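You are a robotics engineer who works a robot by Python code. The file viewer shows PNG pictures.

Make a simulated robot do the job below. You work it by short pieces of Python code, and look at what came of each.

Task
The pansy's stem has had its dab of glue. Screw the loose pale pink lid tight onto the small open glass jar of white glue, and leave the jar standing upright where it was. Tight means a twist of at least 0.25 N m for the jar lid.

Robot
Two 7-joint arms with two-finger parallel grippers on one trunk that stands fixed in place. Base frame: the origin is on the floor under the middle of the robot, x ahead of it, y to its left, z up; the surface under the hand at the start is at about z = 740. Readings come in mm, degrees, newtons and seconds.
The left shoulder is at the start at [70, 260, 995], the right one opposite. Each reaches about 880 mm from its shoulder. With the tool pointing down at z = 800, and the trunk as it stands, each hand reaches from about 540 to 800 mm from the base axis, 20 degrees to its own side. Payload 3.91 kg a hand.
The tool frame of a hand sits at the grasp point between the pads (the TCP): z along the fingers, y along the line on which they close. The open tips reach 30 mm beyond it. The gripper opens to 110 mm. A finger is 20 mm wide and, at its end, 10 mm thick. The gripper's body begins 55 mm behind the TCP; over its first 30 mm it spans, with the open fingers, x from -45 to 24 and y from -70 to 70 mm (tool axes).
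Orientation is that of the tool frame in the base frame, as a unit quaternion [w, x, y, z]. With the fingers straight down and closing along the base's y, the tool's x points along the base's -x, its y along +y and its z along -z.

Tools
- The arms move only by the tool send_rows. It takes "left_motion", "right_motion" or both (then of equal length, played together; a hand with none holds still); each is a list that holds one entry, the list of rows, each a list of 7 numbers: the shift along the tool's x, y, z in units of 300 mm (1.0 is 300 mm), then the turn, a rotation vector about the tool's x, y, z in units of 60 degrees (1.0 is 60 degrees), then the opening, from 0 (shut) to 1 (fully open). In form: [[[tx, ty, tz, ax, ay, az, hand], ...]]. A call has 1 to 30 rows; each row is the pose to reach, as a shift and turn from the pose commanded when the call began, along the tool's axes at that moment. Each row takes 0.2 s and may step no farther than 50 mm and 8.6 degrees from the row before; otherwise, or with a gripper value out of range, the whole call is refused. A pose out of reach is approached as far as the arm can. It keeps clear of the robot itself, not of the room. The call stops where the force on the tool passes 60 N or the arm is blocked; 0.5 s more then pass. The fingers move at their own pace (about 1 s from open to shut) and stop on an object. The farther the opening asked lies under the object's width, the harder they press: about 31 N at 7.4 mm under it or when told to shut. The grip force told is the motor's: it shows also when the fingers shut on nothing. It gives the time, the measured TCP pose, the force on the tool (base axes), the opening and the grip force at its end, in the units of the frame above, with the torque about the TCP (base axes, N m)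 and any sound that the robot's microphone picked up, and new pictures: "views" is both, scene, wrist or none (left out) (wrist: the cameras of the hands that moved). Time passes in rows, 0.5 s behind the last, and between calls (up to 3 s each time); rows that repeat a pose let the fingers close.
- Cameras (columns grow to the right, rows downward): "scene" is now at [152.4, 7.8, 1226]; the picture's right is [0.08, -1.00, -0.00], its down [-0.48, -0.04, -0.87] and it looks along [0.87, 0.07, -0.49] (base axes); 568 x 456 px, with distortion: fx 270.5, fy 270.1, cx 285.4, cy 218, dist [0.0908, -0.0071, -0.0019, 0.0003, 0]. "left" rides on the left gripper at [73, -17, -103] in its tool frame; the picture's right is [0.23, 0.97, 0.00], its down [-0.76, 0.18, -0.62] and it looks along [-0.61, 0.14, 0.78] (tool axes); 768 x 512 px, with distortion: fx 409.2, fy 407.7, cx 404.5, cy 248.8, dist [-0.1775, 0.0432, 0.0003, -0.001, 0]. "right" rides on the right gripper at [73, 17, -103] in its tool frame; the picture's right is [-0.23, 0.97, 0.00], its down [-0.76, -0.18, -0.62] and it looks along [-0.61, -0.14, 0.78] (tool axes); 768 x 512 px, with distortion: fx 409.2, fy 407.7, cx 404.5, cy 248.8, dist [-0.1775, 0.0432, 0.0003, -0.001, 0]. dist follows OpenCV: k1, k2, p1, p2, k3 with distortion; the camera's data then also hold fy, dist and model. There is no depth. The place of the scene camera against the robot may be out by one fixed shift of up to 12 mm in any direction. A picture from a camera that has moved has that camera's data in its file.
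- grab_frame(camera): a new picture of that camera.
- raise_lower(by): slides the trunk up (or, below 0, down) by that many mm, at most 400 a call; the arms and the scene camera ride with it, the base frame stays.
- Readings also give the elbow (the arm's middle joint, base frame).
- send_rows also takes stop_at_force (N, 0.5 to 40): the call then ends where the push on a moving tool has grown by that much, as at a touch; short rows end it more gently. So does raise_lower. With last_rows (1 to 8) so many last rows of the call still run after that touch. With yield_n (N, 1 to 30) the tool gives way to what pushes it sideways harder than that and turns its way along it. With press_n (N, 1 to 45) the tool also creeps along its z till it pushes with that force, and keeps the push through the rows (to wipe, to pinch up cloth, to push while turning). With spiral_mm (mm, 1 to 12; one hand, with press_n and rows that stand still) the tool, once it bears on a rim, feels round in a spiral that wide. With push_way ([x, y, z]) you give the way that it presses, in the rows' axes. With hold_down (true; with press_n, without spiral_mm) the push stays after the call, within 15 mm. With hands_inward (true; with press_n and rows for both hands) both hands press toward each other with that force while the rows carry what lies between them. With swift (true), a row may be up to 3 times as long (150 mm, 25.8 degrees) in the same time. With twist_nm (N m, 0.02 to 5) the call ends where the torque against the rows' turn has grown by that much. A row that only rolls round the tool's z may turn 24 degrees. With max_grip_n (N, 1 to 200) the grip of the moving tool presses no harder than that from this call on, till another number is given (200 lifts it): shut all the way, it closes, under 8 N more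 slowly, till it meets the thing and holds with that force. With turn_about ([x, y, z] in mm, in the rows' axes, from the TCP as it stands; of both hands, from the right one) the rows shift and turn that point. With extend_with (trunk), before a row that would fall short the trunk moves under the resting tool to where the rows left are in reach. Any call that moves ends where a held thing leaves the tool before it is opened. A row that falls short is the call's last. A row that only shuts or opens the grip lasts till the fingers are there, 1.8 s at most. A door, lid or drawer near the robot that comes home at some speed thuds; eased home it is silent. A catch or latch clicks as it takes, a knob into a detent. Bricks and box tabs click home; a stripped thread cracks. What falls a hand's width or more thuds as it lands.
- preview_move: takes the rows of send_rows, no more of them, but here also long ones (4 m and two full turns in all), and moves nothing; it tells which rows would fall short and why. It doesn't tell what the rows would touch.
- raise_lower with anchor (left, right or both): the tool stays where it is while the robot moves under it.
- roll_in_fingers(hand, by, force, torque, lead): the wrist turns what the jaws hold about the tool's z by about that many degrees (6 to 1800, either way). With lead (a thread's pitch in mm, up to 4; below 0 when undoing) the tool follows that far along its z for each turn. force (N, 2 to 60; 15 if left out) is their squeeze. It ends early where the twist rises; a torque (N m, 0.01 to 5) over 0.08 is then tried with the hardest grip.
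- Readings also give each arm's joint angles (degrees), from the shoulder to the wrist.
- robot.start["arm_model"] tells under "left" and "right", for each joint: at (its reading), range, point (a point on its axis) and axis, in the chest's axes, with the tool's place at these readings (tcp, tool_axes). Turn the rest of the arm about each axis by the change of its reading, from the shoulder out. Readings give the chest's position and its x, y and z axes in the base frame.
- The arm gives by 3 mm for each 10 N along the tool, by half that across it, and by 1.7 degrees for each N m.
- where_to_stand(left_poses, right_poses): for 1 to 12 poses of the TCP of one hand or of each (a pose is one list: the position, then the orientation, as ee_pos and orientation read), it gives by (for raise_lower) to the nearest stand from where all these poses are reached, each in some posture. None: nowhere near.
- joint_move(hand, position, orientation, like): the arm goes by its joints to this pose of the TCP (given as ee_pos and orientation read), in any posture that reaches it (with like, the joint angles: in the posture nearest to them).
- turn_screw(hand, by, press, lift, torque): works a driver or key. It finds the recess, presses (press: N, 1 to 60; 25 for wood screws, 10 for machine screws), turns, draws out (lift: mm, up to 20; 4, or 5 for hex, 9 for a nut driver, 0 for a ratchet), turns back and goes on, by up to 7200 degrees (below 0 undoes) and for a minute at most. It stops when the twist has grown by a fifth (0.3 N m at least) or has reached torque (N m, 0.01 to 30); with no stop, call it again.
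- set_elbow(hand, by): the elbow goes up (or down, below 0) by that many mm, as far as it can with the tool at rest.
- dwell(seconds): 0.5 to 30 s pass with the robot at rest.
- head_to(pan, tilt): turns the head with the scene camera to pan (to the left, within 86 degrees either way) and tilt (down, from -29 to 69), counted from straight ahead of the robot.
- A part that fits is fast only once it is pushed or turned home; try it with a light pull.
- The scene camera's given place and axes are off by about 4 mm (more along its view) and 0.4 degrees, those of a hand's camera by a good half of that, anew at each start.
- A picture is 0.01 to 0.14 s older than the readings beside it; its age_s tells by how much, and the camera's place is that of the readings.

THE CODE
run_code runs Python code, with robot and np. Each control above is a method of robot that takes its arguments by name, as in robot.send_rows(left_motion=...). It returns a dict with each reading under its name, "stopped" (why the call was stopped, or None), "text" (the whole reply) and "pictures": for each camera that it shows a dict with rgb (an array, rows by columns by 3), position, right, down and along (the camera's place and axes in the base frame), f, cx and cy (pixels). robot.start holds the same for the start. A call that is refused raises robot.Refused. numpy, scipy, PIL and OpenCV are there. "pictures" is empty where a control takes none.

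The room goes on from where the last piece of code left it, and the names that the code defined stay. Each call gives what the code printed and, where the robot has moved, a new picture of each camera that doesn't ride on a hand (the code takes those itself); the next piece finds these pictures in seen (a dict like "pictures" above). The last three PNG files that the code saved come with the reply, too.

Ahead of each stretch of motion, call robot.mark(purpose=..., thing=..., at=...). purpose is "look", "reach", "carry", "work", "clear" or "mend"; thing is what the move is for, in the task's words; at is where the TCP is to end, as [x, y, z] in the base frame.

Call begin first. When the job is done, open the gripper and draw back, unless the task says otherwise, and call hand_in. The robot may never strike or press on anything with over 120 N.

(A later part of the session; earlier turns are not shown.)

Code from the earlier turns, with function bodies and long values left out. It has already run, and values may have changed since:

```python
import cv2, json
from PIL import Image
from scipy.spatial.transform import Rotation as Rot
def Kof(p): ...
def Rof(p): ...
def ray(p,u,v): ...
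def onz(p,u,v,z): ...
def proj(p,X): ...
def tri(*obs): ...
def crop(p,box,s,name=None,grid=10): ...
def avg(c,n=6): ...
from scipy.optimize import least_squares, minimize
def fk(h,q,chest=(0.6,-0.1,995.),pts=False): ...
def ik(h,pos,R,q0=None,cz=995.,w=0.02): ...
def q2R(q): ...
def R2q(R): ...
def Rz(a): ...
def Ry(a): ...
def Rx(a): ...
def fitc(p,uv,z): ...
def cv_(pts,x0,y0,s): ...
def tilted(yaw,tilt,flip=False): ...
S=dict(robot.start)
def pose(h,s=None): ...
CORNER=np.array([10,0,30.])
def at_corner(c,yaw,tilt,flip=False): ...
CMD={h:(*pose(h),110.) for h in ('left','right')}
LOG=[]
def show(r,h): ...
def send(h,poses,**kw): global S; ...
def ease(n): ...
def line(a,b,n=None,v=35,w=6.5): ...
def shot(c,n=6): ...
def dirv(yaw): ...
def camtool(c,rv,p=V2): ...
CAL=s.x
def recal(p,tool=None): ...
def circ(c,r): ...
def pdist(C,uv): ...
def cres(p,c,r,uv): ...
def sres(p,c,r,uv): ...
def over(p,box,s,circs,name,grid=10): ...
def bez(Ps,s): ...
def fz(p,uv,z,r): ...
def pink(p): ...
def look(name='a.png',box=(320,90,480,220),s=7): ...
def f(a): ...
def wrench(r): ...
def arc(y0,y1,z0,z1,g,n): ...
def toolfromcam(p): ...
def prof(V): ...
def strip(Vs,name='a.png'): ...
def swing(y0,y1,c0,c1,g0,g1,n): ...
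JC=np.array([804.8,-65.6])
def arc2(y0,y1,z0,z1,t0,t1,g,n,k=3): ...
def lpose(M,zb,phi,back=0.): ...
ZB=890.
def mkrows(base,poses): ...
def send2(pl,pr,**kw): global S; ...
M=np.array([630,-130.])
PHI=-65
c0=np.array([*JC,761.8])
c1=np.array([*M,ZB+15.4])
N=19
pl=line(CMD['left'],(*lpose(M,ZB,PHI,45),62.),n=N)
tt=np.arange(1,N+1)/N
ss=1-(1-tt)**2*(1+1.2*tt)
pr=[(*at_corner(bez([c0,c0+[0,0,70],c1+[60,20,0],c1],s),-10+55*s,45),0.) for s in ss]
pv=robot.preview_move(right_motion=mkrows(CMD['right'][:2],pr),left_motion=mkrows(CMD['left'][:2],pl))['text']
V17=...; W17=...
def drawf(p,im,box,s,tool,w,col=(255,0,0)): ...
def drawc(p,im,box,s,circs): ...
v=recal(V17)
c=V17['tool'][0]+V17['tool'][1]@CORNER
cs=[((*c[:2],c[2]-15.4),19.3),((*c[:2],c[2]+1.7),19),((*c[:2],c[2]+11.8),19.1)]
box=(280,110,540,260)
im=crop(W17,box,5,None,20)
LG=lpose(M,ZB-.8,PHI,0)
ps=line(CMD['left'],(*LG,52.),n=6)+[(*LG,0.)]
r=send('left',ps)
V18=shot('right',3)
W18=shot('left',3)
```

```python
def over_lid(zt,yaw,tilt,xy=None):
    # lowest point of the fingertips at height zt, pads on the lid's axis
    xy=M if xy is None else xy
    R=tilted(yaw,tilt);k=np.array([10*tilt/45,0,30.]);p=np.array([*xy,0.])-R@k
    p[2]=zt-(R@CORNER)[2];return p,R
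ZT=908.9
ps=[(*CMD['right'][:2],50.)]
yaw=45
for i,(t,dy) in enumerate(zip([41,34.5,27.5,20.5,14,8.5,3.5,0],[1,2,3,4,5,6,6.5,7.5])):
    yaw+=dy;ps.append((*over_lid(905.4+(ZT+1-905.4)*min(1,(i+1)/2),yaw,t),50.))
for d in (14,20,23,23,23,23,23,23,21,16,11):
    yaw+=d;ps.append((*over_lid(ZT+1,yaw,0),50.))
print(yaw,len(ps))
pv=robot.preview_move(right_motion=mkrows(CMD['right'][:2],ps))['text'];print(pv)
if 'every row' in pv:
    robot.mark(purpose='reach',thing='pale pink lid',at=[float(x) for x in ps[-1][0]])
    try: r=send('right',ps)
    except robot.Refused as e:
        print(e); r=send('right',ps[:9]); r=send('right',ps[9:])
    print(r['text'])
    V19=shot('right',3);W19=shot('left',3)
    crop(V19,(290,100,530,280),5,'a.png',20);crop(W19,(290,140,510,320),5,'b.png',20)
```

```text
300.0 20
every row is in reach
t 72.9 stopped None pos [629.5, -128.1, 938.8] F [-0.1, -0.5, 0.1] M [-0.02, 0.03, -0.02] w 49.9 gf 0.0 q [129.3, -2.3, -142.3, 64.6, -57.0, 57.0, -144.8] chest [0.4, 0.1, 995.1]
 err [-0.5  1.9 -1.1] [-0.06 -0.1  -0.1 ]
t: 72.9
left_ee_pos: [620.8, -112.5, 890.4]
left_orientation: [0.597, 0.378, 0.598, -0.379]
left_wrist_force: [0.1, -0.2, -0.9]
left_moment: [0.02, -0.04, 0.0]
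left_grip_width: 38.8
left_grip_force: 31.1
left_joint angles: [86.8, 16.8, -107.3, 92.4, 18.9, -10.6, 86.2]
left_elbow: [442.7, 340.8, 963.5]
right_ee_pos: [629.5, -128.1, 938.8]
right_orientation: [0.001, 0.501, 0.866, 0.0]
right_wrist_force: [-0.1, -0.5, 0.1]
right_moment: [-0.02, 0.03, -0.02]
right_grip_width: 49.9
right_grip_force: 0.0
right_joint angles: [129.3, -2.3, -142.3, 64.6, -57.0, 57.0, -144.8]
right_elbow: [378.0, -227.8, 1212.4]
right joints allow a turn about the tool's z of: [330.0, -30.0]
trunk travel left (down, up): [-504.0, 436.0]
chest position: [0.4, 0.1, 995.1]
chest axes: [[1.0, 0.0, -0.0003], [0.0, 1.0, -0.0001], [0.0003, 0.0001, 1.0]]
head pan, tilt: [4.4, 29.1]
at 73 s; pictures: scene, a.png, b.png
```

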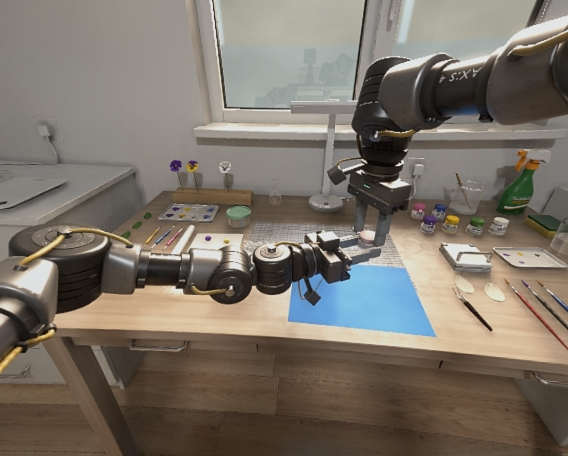

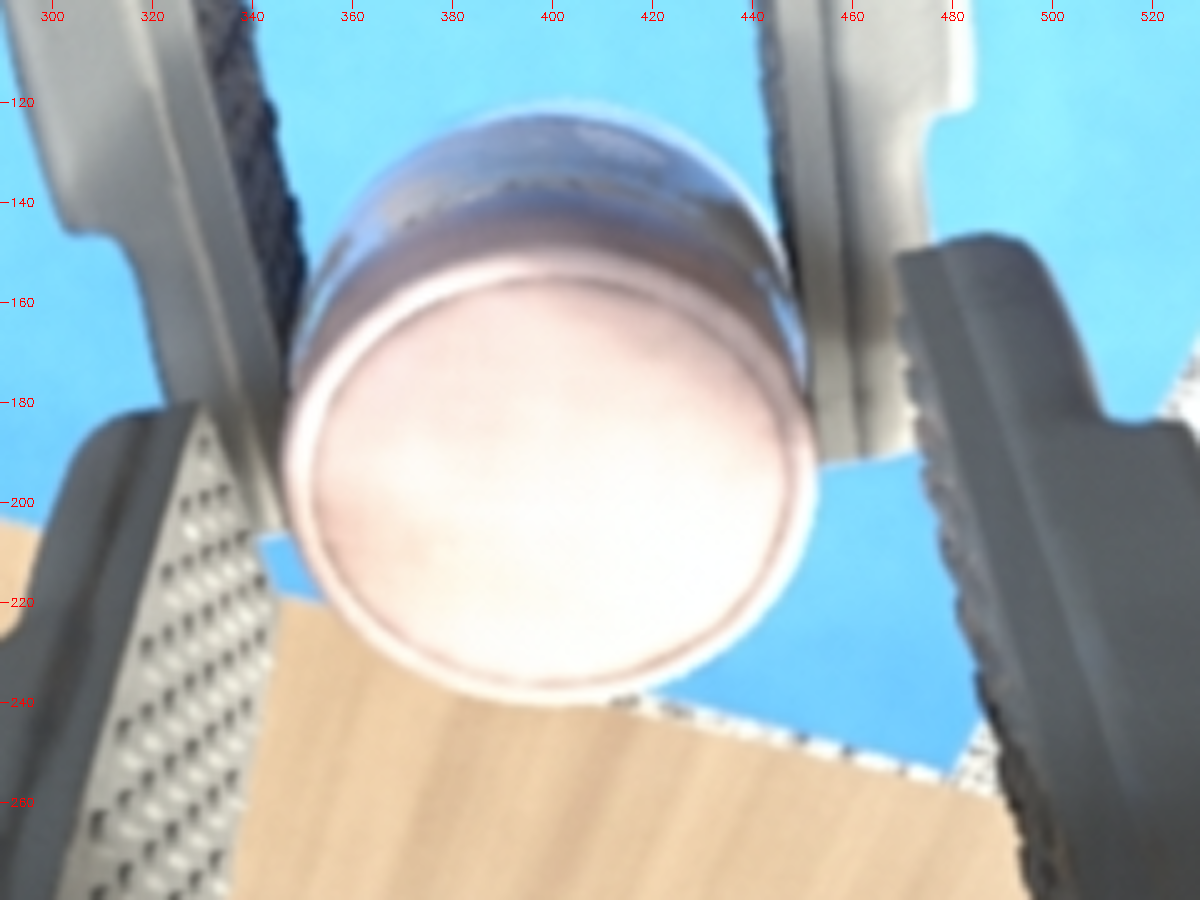

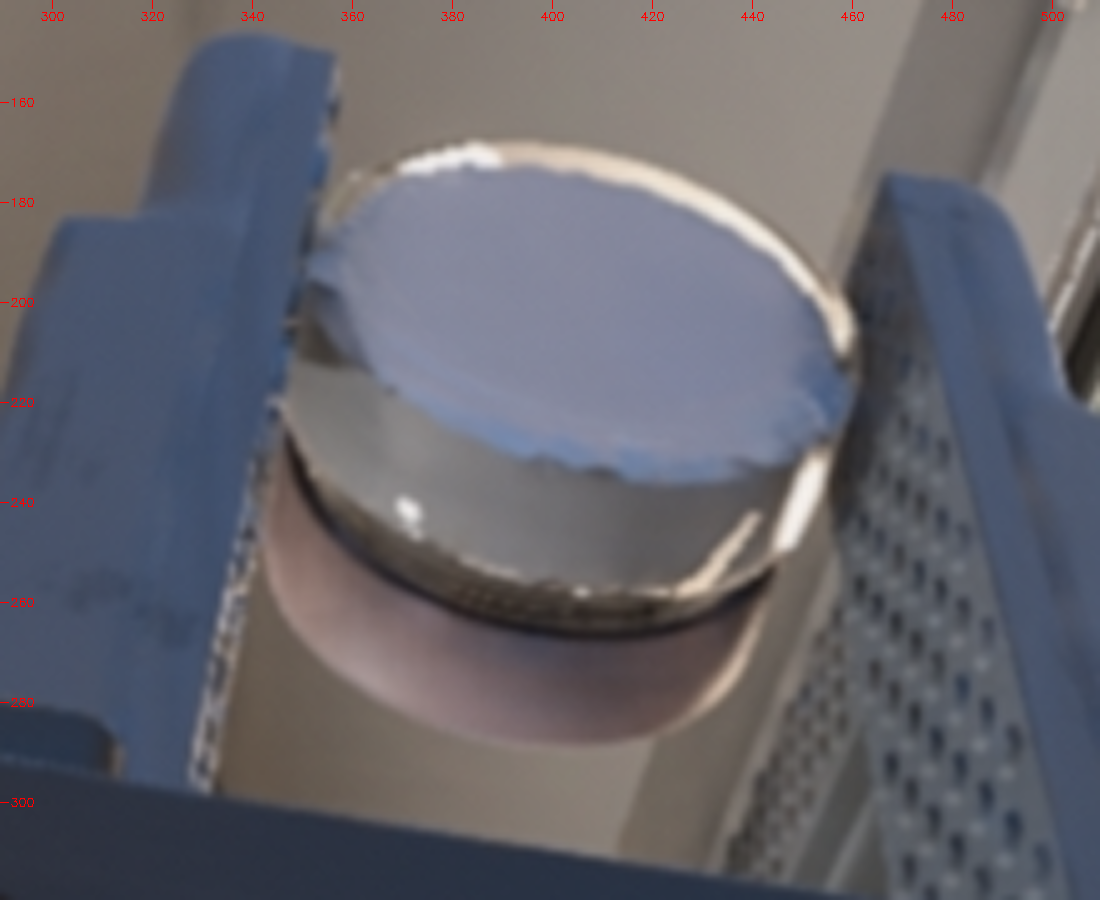

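```python
from scipy.ndimage import map_coordinates, gaussian_filter
CT=camtool(CAL[:3],CAL[3:6])
def ringfit(V,c0=(0,0,22)):
    g=gaussian_filter(V['rgb'][...,1].astype(float),.5);c=np.array(c0,float)
    for it in range(3):
        uv=[]
        for th in np.linspace(0,2*np.pi,48,endpoint=False):
            rr=np.linspace(15.6,18.0,41);U=proj(CT,np.c_[c[0]+rr*np.cos(th),c[1]+rr*np.sin(th),np.full(41,c[2])])
            pr_=map_coordinates(g,[U[:,1],U[:,0]],order=3);i=pr_.argmin()
            if 2<i<38: uv.append(U[i])
        s=least_squares(lambda a:cres(CT,a,16.89,uv),c,loss='soft_l1',f_scale=.3);c=s.x
    return c,len(uv),np.std(s.fun)
uv=cv_([(313,480),(345,370),(440,300),(555,276),(680,305),(765,390),(791,490),(760,590),(670,665),(550,688),(430,655),(345,575)],290,100,5)
s=least_squares(lambda a:cres(CT,a,16.89,uv),[0,0,22]);print(s.x,np.std(s.fun))
print(ringfit(V19,s.x))
t,R=pose('left');print(t+R@[0,0,20],fk('left',S['left_joint angles'])[0]+R@[0,0,20],fk('right',S['right_joint angles'])[0])
```

```text
[ 1.89 -0.84 20.21] 0.484191209868228
(array([ 0.55, -1.15, 22.39]), 48, np.float64(0.2645374921053069))
[ 629.35 -130.58  890.39] [ 629.71 -130.96  892.75] [ 631.11 -128.92  940.77]
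at 73 s; pictures: none, as the robot has not moved
```

```python
p,R,_=CMD['right'];p=p+R@[.5,-1.1,.5]
r=send('right',[(p,R,45.),(p,R,0.)])
robot.mark(purpose='work',thing='pale pink lid',at=[float(x) for x in p])
def roll(steps,lead,**kw):
    p,R,g=CMD['right'];A=np.cumsum(steps)
    r=send('right',[(p+R@[0,0,lead*a/360],R@Rz(a),g) for a in A],**kw)
    Rm=pose('right')[1];d=R.T@Rm;a=np.degrees(np.arctan2(d[1,0],d[0,0]));a+=360*round((A[-1]/2-a)/360)
    if r['stopped']: CMD['right']=(p+R@[0,0,lead*a/360],R@Rz(a),g)
    print(' turned %.1f'%a,'left F',r['left_wrist_force'],'M',r['left_moment'],r['text'].split('head pan')[1].split('\n',1)[-1],[l for l in r['text'].split('\n') if 'allow' in l])
    return r
r=roll([5]+[8]*14+[3],2.5,twist_nm=0.2)
V20=shot('right',2);W20=shot('left',2)
print(ringfit(V20))
crop(V20,(290,100,530,280),5,'a.png',20)
Image.fromarray(np.hstack([crop(W,(330,160,470,310),5,None,10) for W in (W19,W20)])).save('b.png')
```

```text
t 73.9 stopped None pos [629.4, -129.6, 937.6] F [-1.5, 0.7, 0.6] M [0.02, 0.03, -0.02] w 37.9 gf 31.1 q [129.3, -2.0, -142.1, 65.0, -56.9, 57.0, -144.8] chest [0.3, -0.0, 995.2]
 err [ 0.6   0.52 -1.8 ] [-0.04  0.16  0.1 ]
t 77.6 stopped None pos [630.4, -128.8, 937.7] F [-0.3, -2.0, -0.8] M [-0.19, 0.0, 0.03] w 37.9 gf 31.2 q [124.8, -1.7, -132.9, 57.7, -74.0, 51.9, -37.1] chest [0.5, 0.1, 995.2]
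 err [ 1.6   1.32 -0.87] [-0.46  0.11 -0.  ]
 turned 120.0 left F [0.4, 2.3, 0.1] M [0.06, -0.03, -0.02] , tilt: [4.4, 29.1] ["right joints allow a turn about the tool's z of: [210.0, -150.0]"]
(array([ 0.55,  0.21, 22.44]), 44, np.float64(0.24074781186874786))
at 78 s; pictures: scene, a.png, b.png
```

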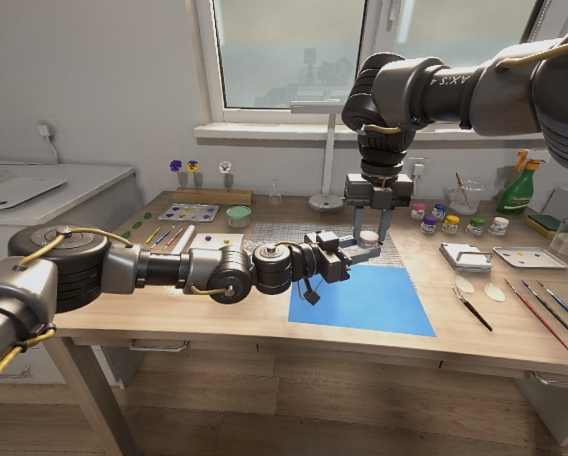

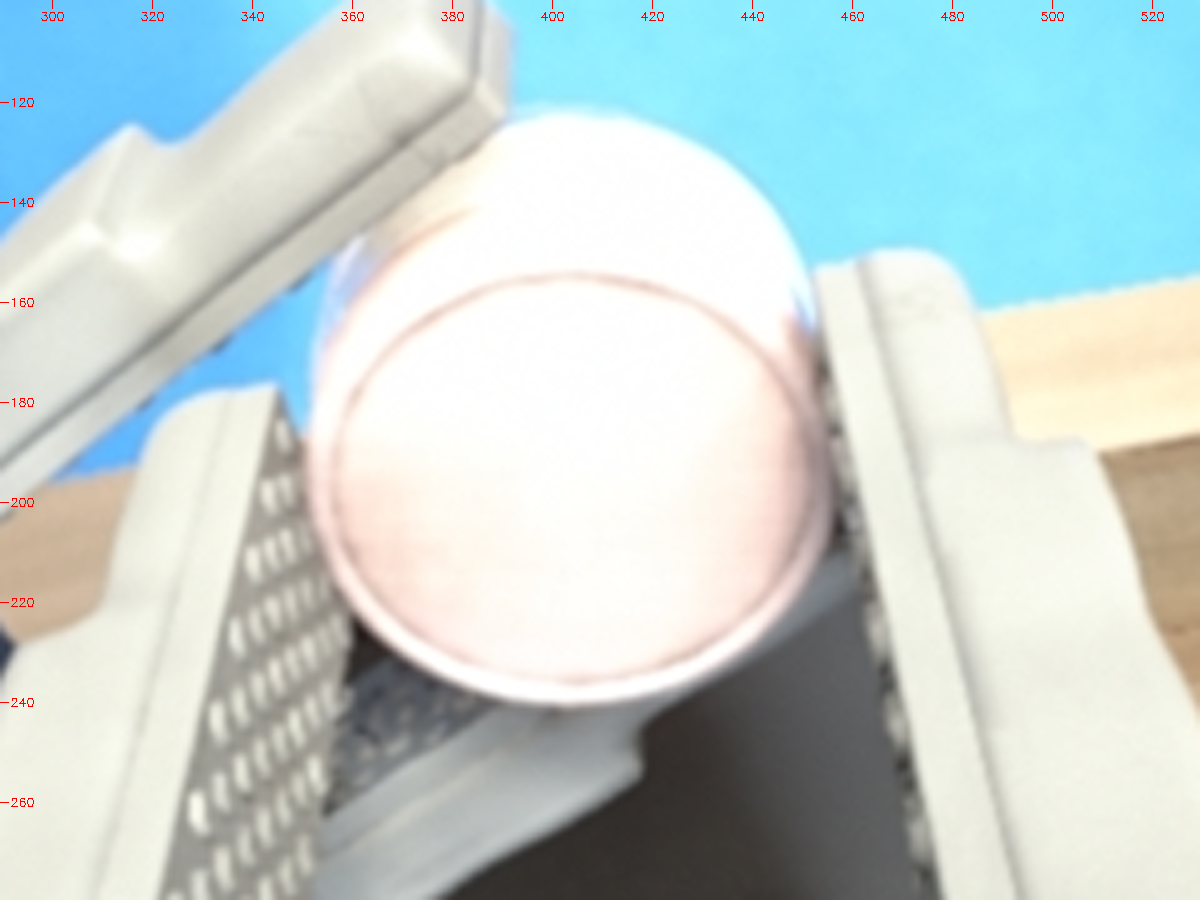

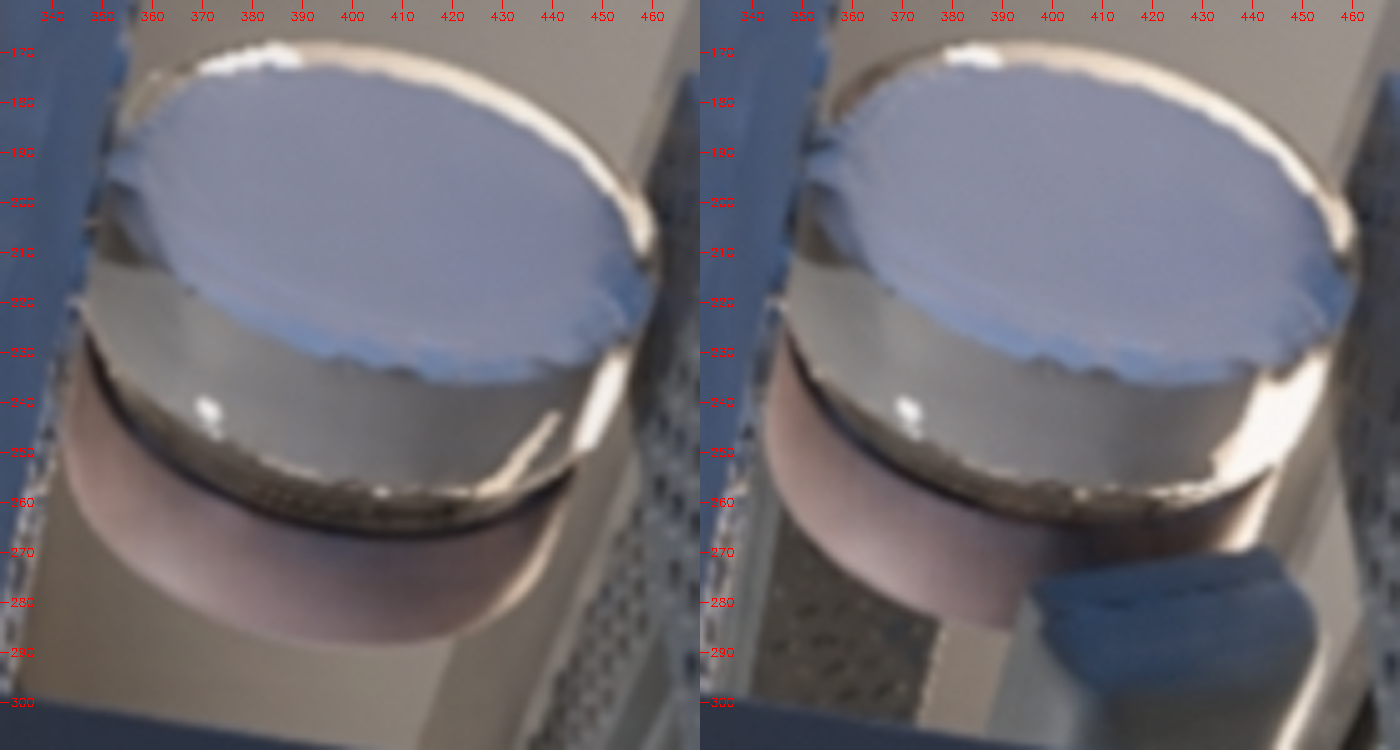

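```python
r=roll([5]+[6.5]*28+[3],3.2,twist_nm=0.2)
V21=shot('right',2);W21=shot('left',2)
print(ringfit(V21))
crop(V21,(290,100,530,280),5,'a.png',20)
Image.fromarray(np.hstack([crop(W,(330,160,470,310),5,None,10) for W in (W19,W21)])).save('b.png')
```

```text
t 84.1 stopped None pos [630.1, -129.2, 937.0] F [-1.6, -2.3, 1.2] M [-0.02, 0.08, 0.04] w 37.9 gf 31.4 q [123.5, -0.9, -129.6, 56.6, -77.5, 49.4, 150.7] chest [0.2, -0.1, 995.5]
 err [1.3  0.92 0.12] [0.03 0.34 0.02]
 turned 190.0 left F [0.9, 1.3, -0.9] M [-0.04, 0.04, -0.01] , tilt: [4.4, 29.1] ["right joints allow a turn about the tool's z of: [20.0, -340.0]"]
(array([ 0.16,  0.1 , 21.97]), 48, np.float64(0.19367380511405516))
at 84 s; pictures: scene, a.png, b.png
```

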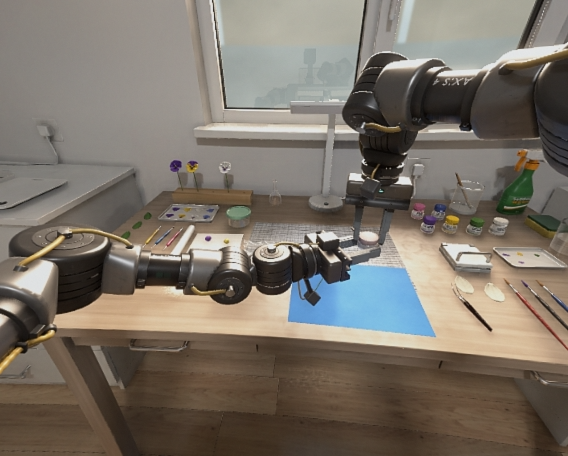

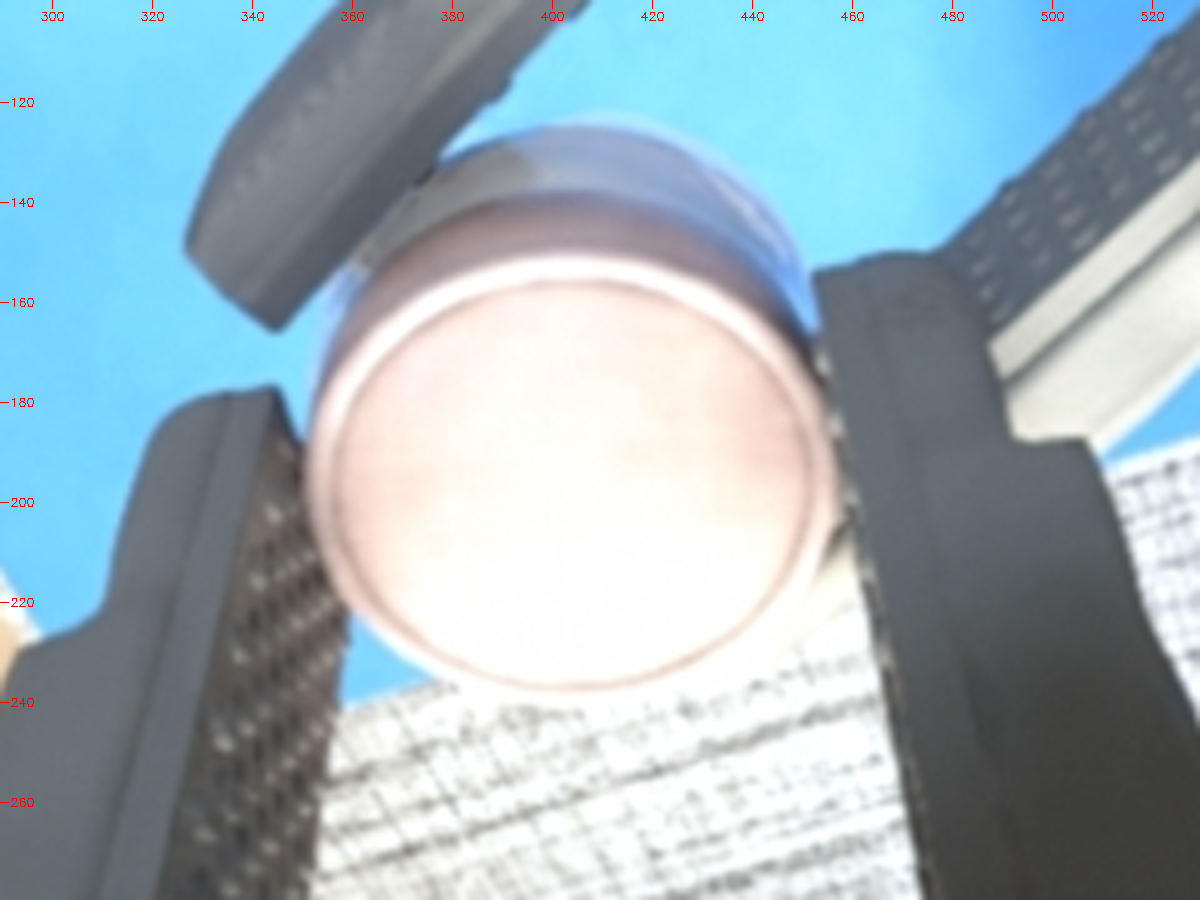

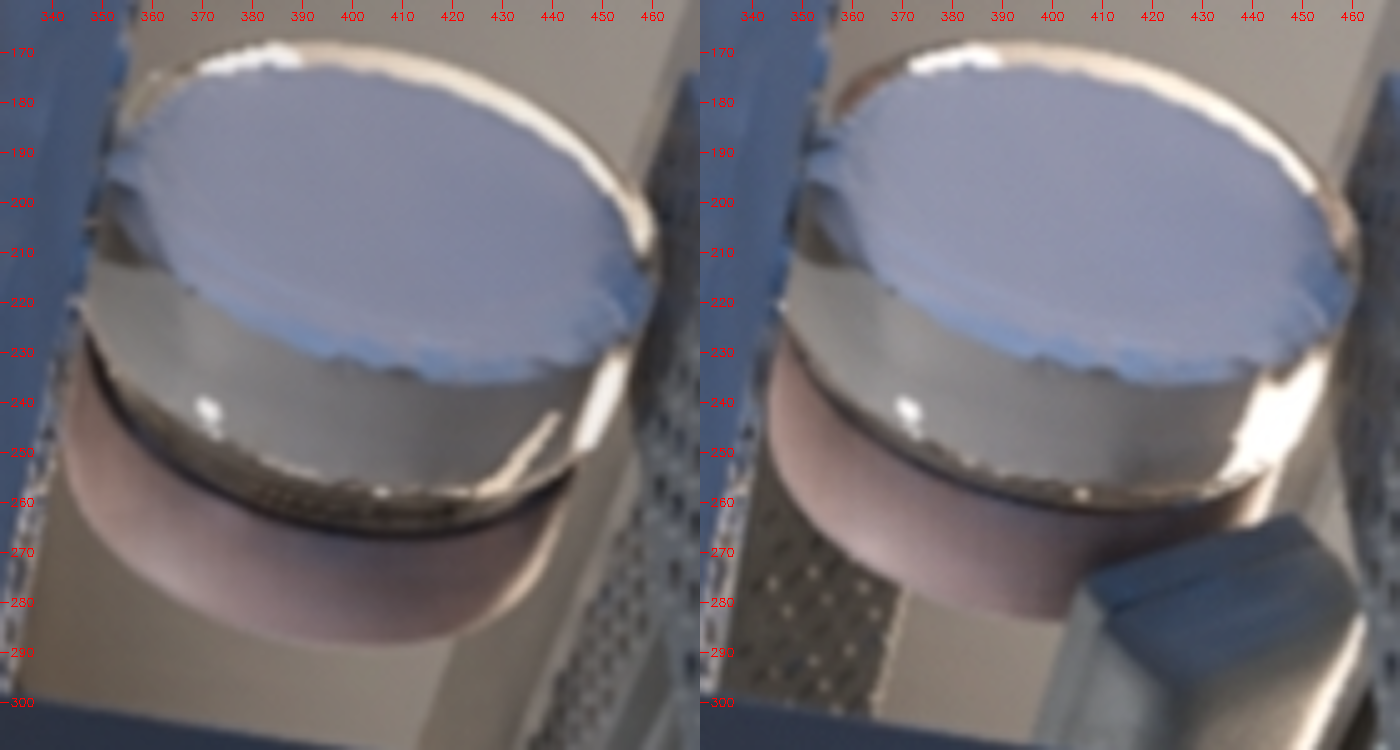

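```python
p,R,_=CMD['right'];p2=p+np.array([-.2,-.4,.4])
A=-np.cumsum([12,20,23,23,23,23,23,23,23,19,12])
ps=[(p,R,46.)]+[(p+(p2-p)*a/A[-1],R@Rz(a),46.) for a in A]
r=send('right',ps)
V22=shot('right',2);print(ringfit(V22))
r=send('right',[(*CMD['right'][:2],0.)])
r=roll([4]+[5.5]*28+[4],2.7,twist_nm=0.2)
V23=shot('right',2);W23=shot('left',2)
print(ringfit(V23))
crop(V23,(290,100,530,280),5,'a.png',20)
Image.fromarray(np.hstack([crop(W,(330,160,470,310),5,None,10) for W in (W21,W23)])).save('b.png')
```

```text
t 87.3 stopped None pos [630.1, -129.5, 936.6] F [-0.4, 0.4, -1.3] M [0.0, 0.02, 0.0] w 45.7 gf 0.1 q [126.9, -1.1, -136.8, 62.5, -65.5, 53.6, -64.4] chest [0.2, 0.8, 994.5]
 err [ 1.5   1.02 -0.68] [-0.14  0.08  0.08]
(array([ 1.14,  0.3 , 21.54]), 48, np.float64(0.1926756028554562))
t 88.2 stopped None pos [630.1, -129.5, 937.2] F [0.8, 0.6, 0.8] M [0.01, -0.03, -0.03] w 37.5 gf 31.1 q [127.0, -1.1, -136.8, 62.5, -65.5, 53.6, -64.3] chest [0.3, 0.7, 994.5]
 err [ 1.5   1.02 -0.08] [0.   0.   0.08]
t 90.0 stopped stopped in row 7 (right hand): the torque grew by the amount asked; the commanded pose is now the measured one pos [629.3, -128.1, 935.4] F [0.2, -0.3, 1.0] M [-0.03, -0.05, -0.24] w 37.5 gf 30.2 q [124.7, -1.0, -131.8, 58.7, -73.9, 50.6, -43.1] chest [0.4, 0.8, 994.2]
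 err [ 0.7   2.42 -0.66] [  0.     0.33 134.65]
 turned 27.3 left F [-0.7, -1.1, -0.5] M [0.05, 0.05, 0.25] stopped in row 7 (right hand): the torque grew by the amount asked; the commanded pose is now the measured one ["right joints allow a turn about the tool's z of: [220.0, -140.0]"]
(array([ 1.07,  0.35, 22.21]), 47, np.float64(0.26616839014699845))
at 90 s; pictures: scene, a.png, b.png
```

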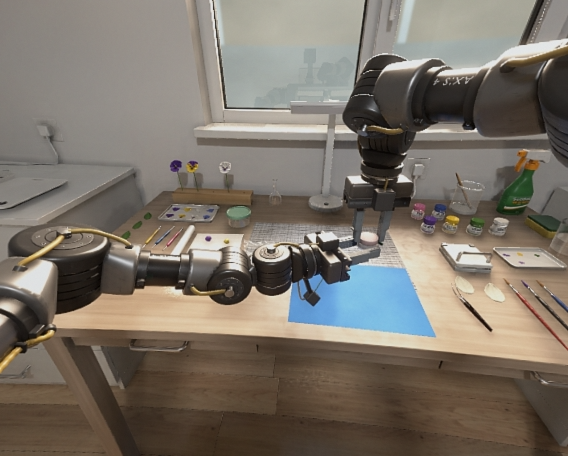

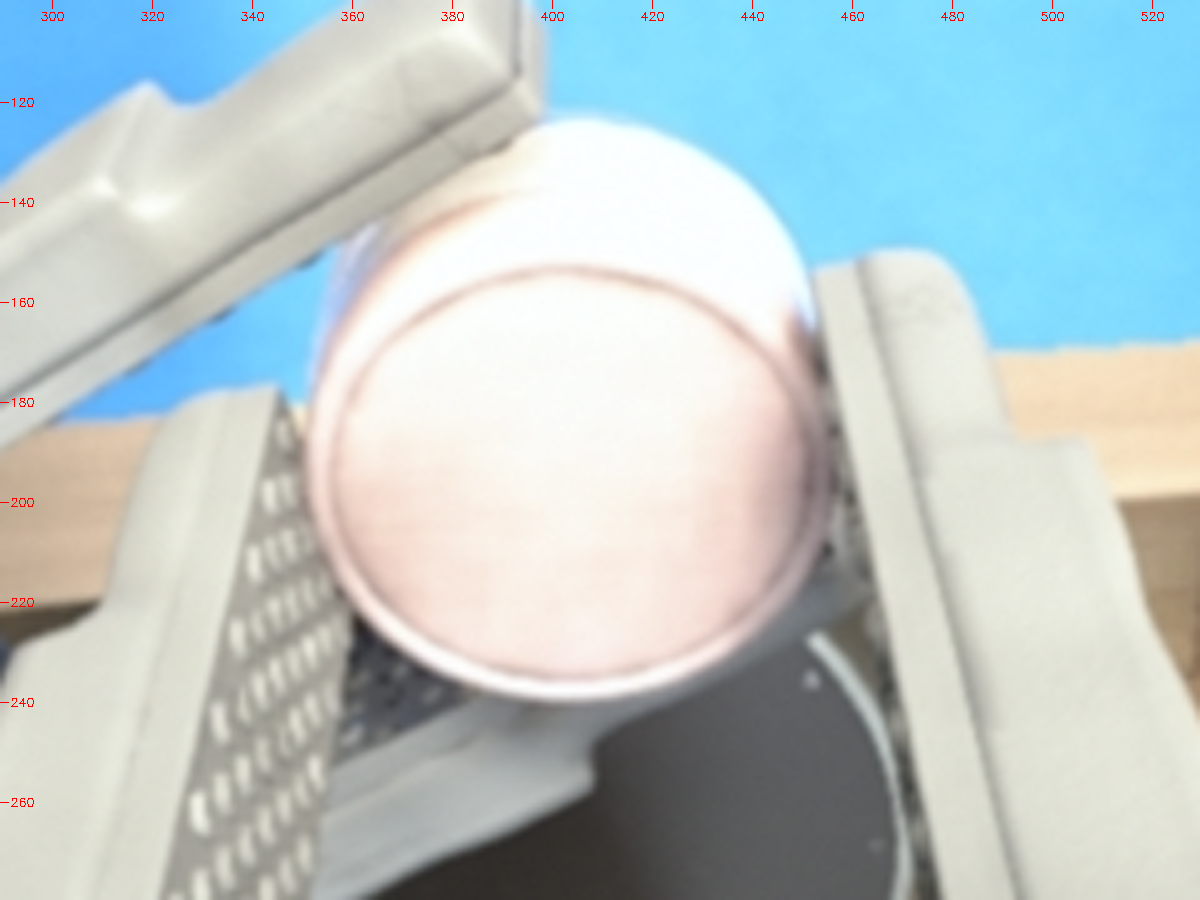

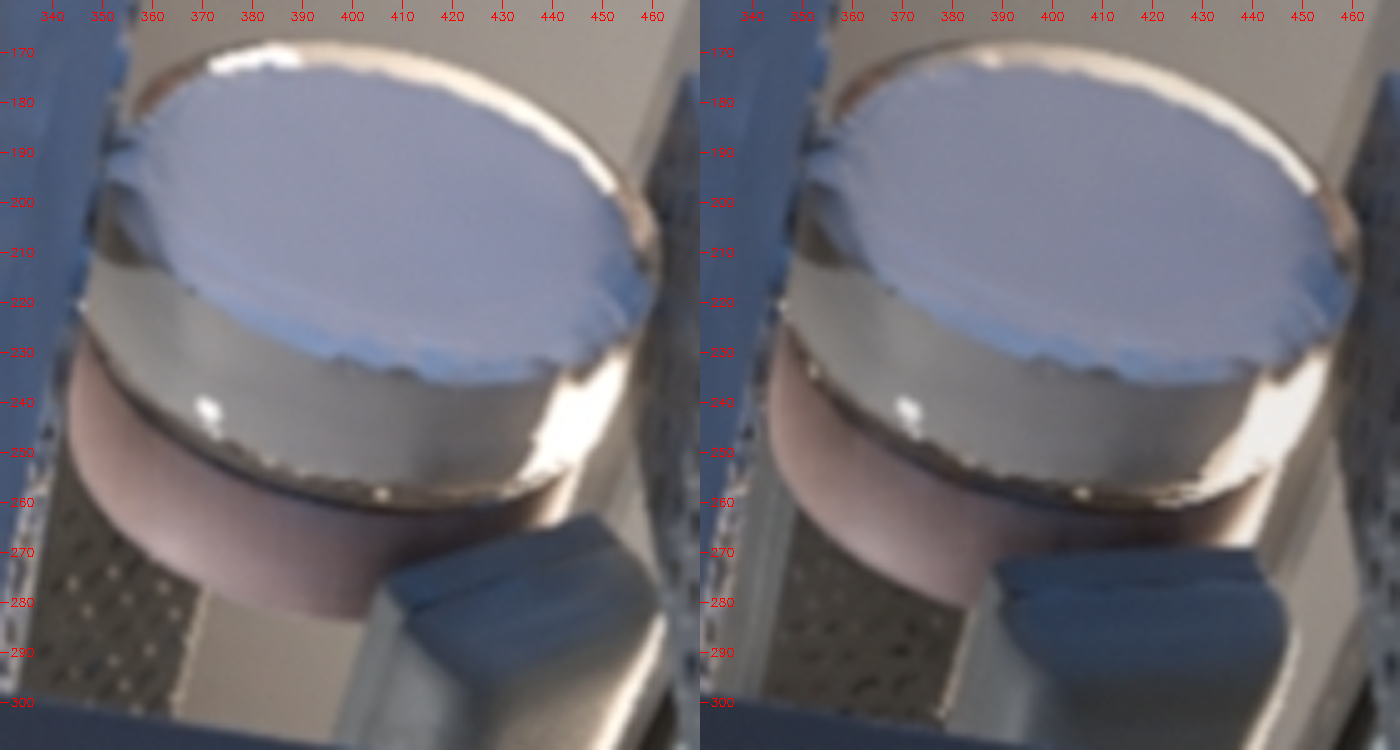

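```python
CMD['right']=(*pose('right'),0.)
r=roll([1.25]*4,2.7,twist_nm=0.9)
```

```text
t 91.0 stopped None pos [629.1, -129.6, 934.6] F [-1.8, 0.5, 0.2] M [-0.04, 0.02, 0.3] w 37.5 gf 30.9 q [125.2, -1.1, -133.4, 59.7, -71.5, 51.8, -37.6] chest [0.0, 0.6, 994.6]
 err [-0.2  -1.5  -0.76] [0.12 0.01 1.21]
 turned 3.8 left F [0.7, -1.5, 0.4] M [0.03, 0.04, -0.33] , tilt: [4.4, 29.1] ["right joints allow a turn about the tool's z of: [210.0, -150.0]"]
at 91 s; pictures: scene
```

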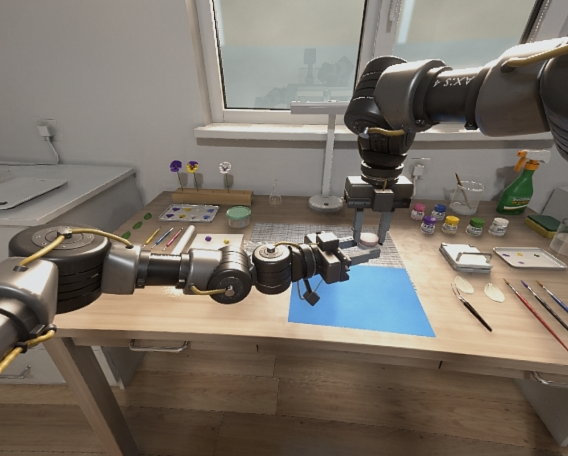

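```python
r=roll([1.3]*3,2.7,twist_nm=0.35)
V24=shot('right',2);W24=shot('left',2)
print(ringfit(V24))
crop(V24,(290,100,530,280),5,'a.png',20)
Image.fromarray(np.hstack([crop(W,(330,160,470,310),5,None,10) for W in (W23,W24)])).save('b.png')
```

```text
t 92.2 stopped None pos [629.3, -129.3, 935.0] F [-0.5, 0.0, -0.8] M [0.0, -0.02, 0.37] w 37.5 gf 31.2 q [124.9, -1.2, -132.9, 59.0, -72.7, 51.5, -34.8] chest [0.2, 0.7, 994.6]
 err [ 0.   -1.2  -0.33] [0.01 0.02 1.33]
 turned 2.6 left F [1.4, -1.0, 0.0] M [-0.02, 0.08, -0.32] , tilt: [4.4, 29.1] ["right joints allow a turn about the tool's z of: [210.0, -150.0]"]
(array([ 0.96,  0.23, 22.43]), 46, np.float64(0.23915146537951074))
at 92 s; pictures: scene, a.png, b.png
```

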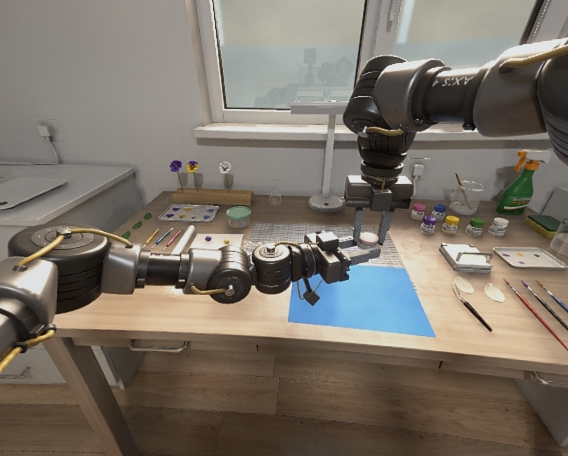

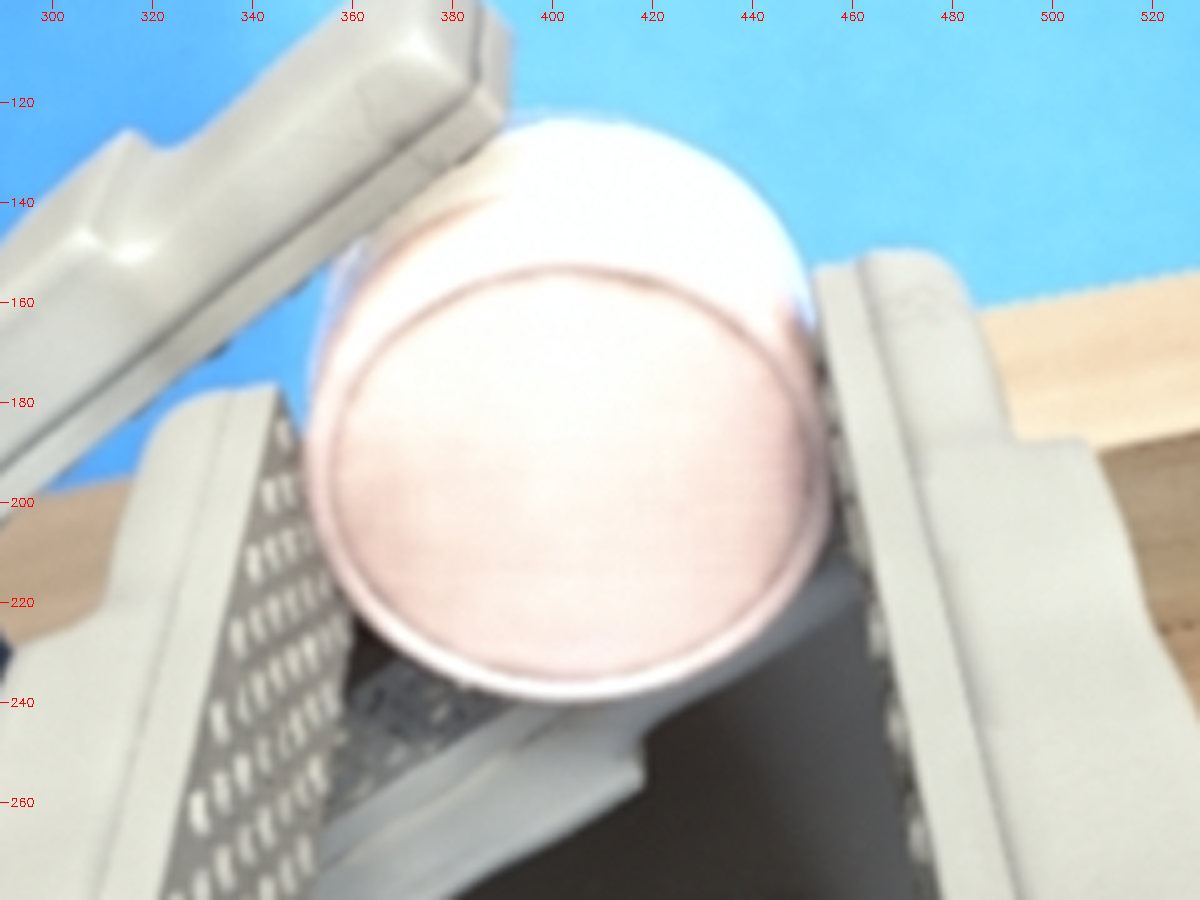

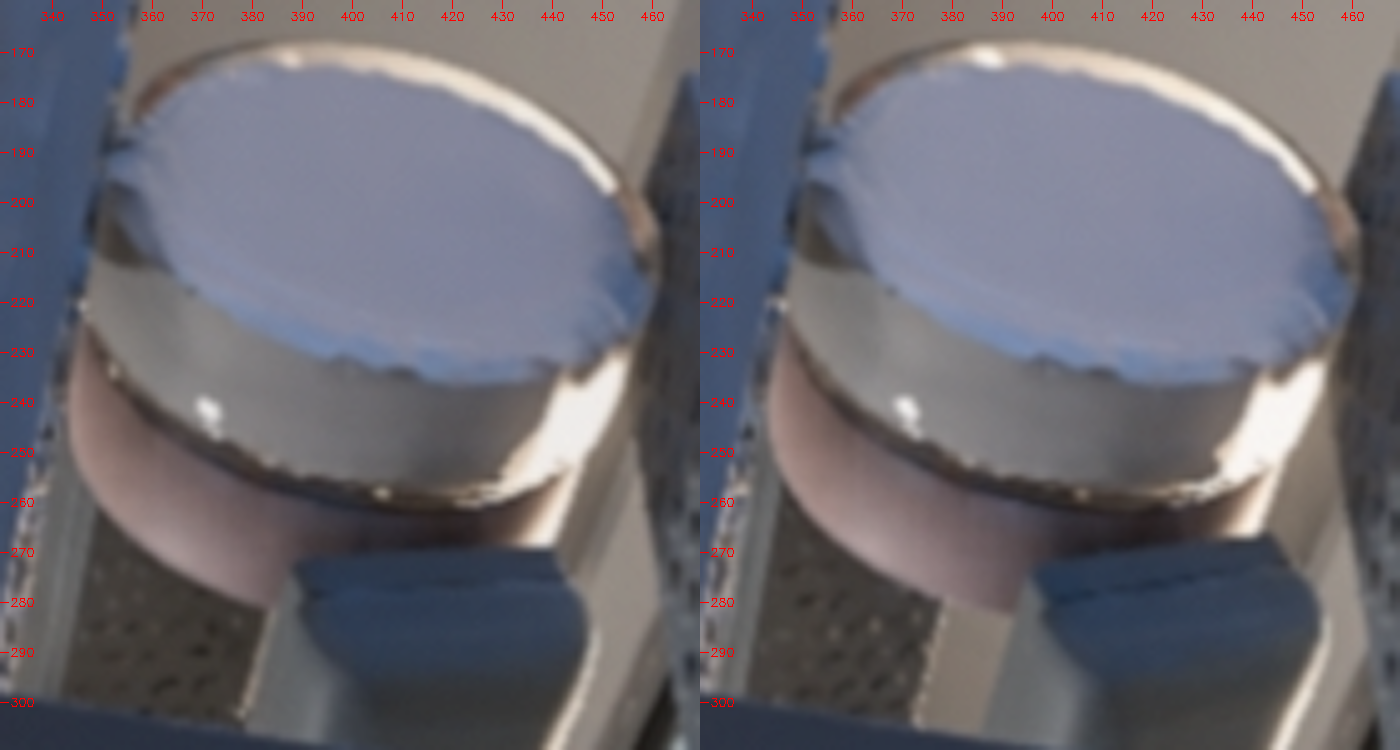

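```python
p,R,_=CMD['right'];yaw=np.degrees(np.arctan2(-R[1,0],-R[0,0]))%360;print(yaw,p)
M2=(p+R@[.9,0,0])[:2];zt=p[2]-30
ps=[(p,R,49.)]
tot=yaw-75;st=np.array([12,20,23,22,17,11.]);st*=tot/st.sum();A=np.cumsum(st)
ps+=[(p+np.r_[M2-p[:2],1]*a/tot,R@Rz(a),49.) for a in A]
yaw=75
for i,(t,dy) in enumerate(zip([3.5,8.5,14,20.5,27.5,34.5,41,45],[7.2,6.4,6,5,4,3,2,1.4])):
    yaw-=dy;ps.append((*over_lid(zt+1-1.9*(i+1)/8,yaw,t,M2),49.))
HOME=np.array([806.0,-63.8])
print(yaw,st)
pv=robot.preview_move(right_motion=mkrows(CMD['right'][:2],ps+[(*at_corner([*HOME,790],30,45),38.),(*at_corner([*HOME,756],30,45),38.)]))['text'];print(pv)
if 'every row' in pv:
    robot.mark(purpose='reach',thing='pale pink lid',at=[float(x) for x in ps[-1][0]])
    r=send('right',ps);wrench(r)
    V25=shot('right',3);W25=shot('left',3)
    crop(V25,(290,50,530,230),5,'a.png',20);crop(W25,(290,140,510,320),5,'b.png',20)
```

```text
177.75195546867965 [ 629.3  -128.1   935.33]
40.0 [11.74 19.57 22.51 21.53 16.64 10.76]
right hand would fall short: row 17 (row 17: the arm would meet the other arm; short by 28.0 mm and 0.0 degrees; the last pose is in reach with the trunk moved by -50.0 mm; with extend_with the robot looks for a place from which the rows are in reach)
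at 92 s; pictures: scene
```

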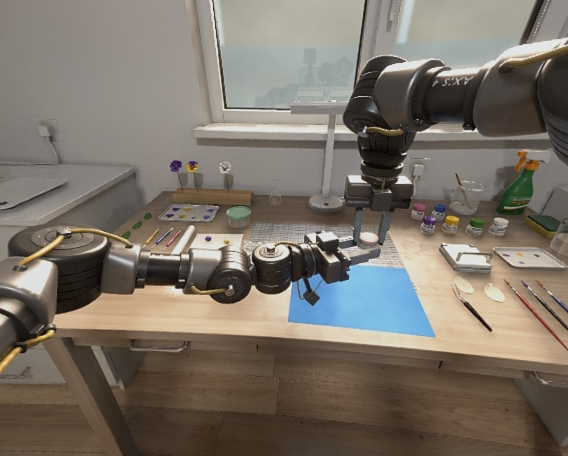

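```python
robot.mark(purpose='reach',thing='pale pink lid',at=[float(x) for x in ps[-1][0]])
r=send('right',ps);wrench(r)
V25=shot('right',3);W25=shot('left',3)
crop(V25,(290,50,530,230),5,'a.png',20);crop(W25,(290,140,510,320),5,'b.png',20)
```

```text
t 95.9 stopped None pos [617.9, -137.5, 933.9] F [-0.2, 0.8, -0.2] M [0.0, -0.01, -0.04] w 48.4 gf 0.1 q [113.3, 37.7, -99.6, 107.1, -50.2, -4.7, 122.7] chest [0.3, 0.8, 994.6]
 err [-1.47 -0.27  1.18] [ 0.17 -0.2   0.44]
corner [ 628.76 -128.24  905.68] yaw 40.4 tilt 45.3 roll 0.0 F fwd,lat,up [ 0.37  0.74 -0.2 ] M about lid axis fwd,lat,up [-0.027, -0.0, -0.051]
   , tilt: [4.4, 29.1]
at 96 s; pictures: scene, a.png, b.png
```

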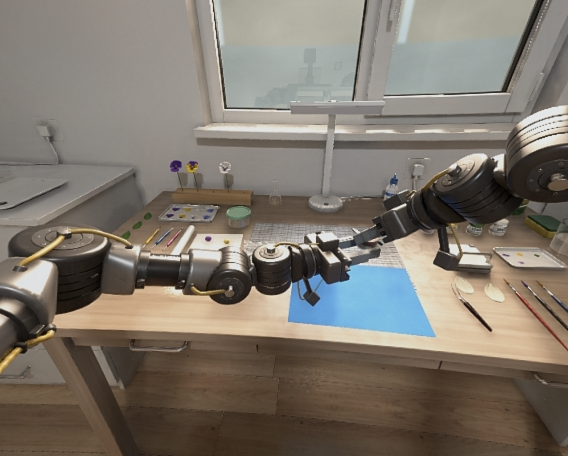

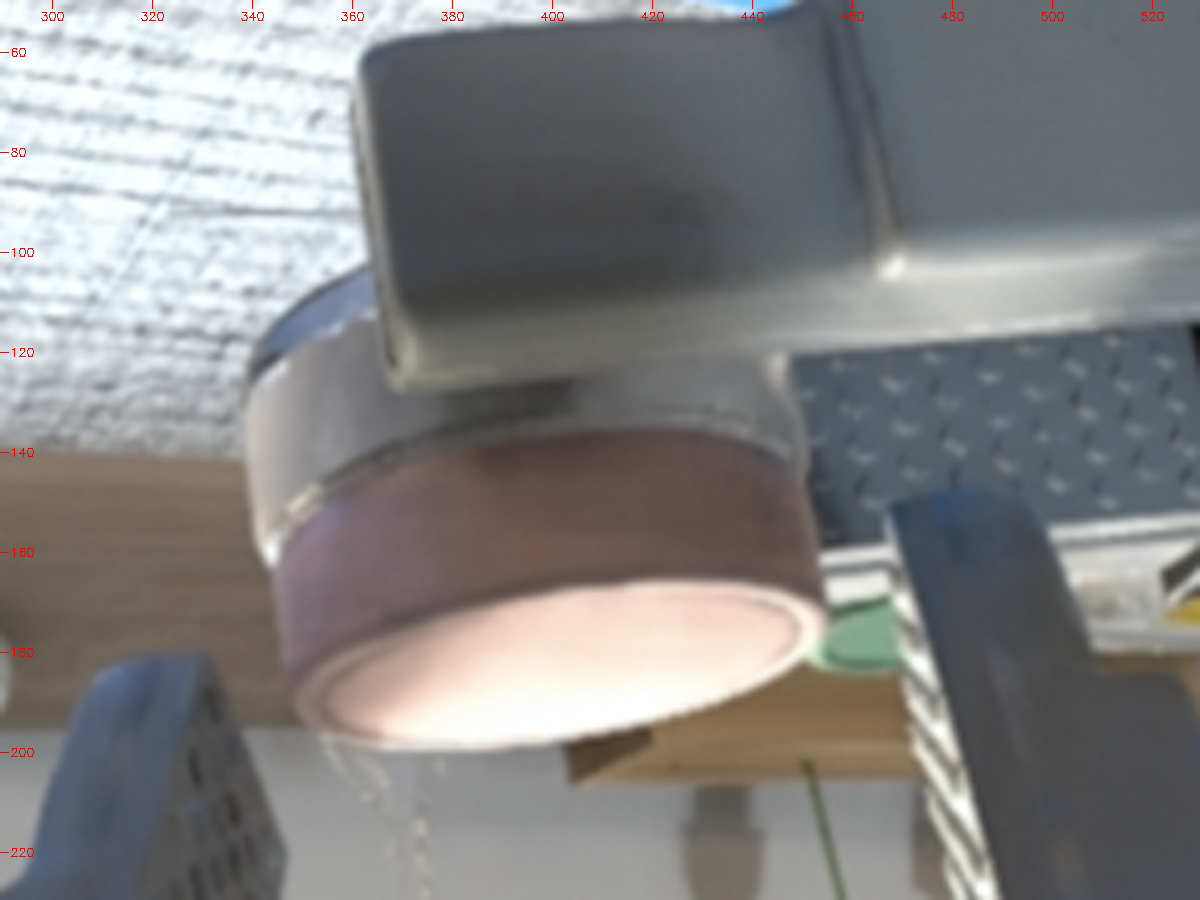

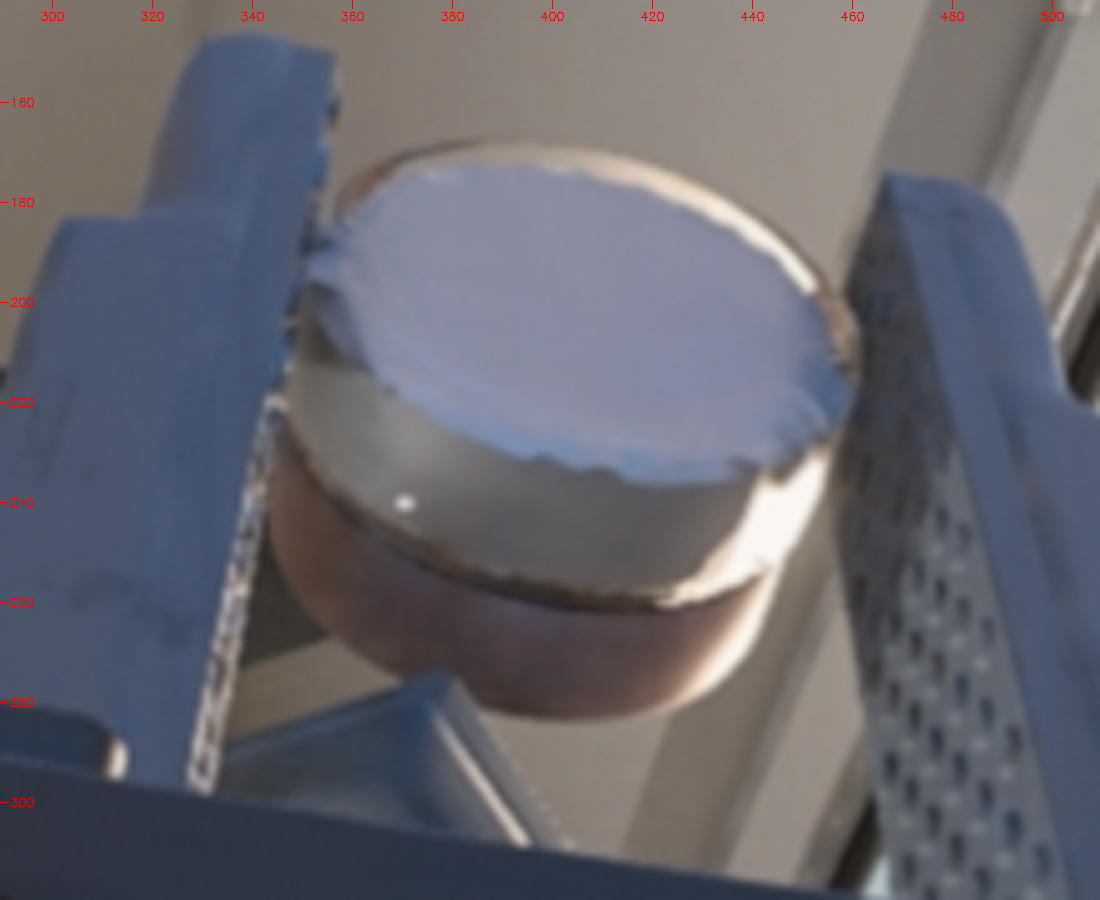

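```python
p,R,_=CMD['right'];p=p+[0,0,-2.]
r=send('right',[(p,R,45.),(p,R,0.)]);wrench(r);print(r['left_wrist_force'],r['left_moment'])
V26=shot('right',2);crop(V26,(290,50,530,230),5,'a.png',20)
```

```text
t 96.9 stopped None pos [618.6, -138.3, 931.1] F [-0.3, 0.5, 1.3] M [0.02, -0.03, 0.0] w 37.5 gf 31.1 q [112.9, 37.9, -99.6, 107.1, -49.7, -4.8, 122.0] chest [0.3, 0.6, 994.5]
 err [-0.77 -1.07  0.38] [ 0.2  -0.23  0.72]
corner [ 629.43 -128.97  902.89] yaw 40.7 tilt 45.3 roll 0.0 F fwd,lat,up [0.1  0.57 1.3 ] M about lid axis fwd,lat,up [-0.021, -0.014, -0.008]
   , tilt: [4.4, 29.1]
[-1.1, -0.8, 0.1] [0.04, -0.01, -0.02]
at 97 s; pictures: scene, a.png
```

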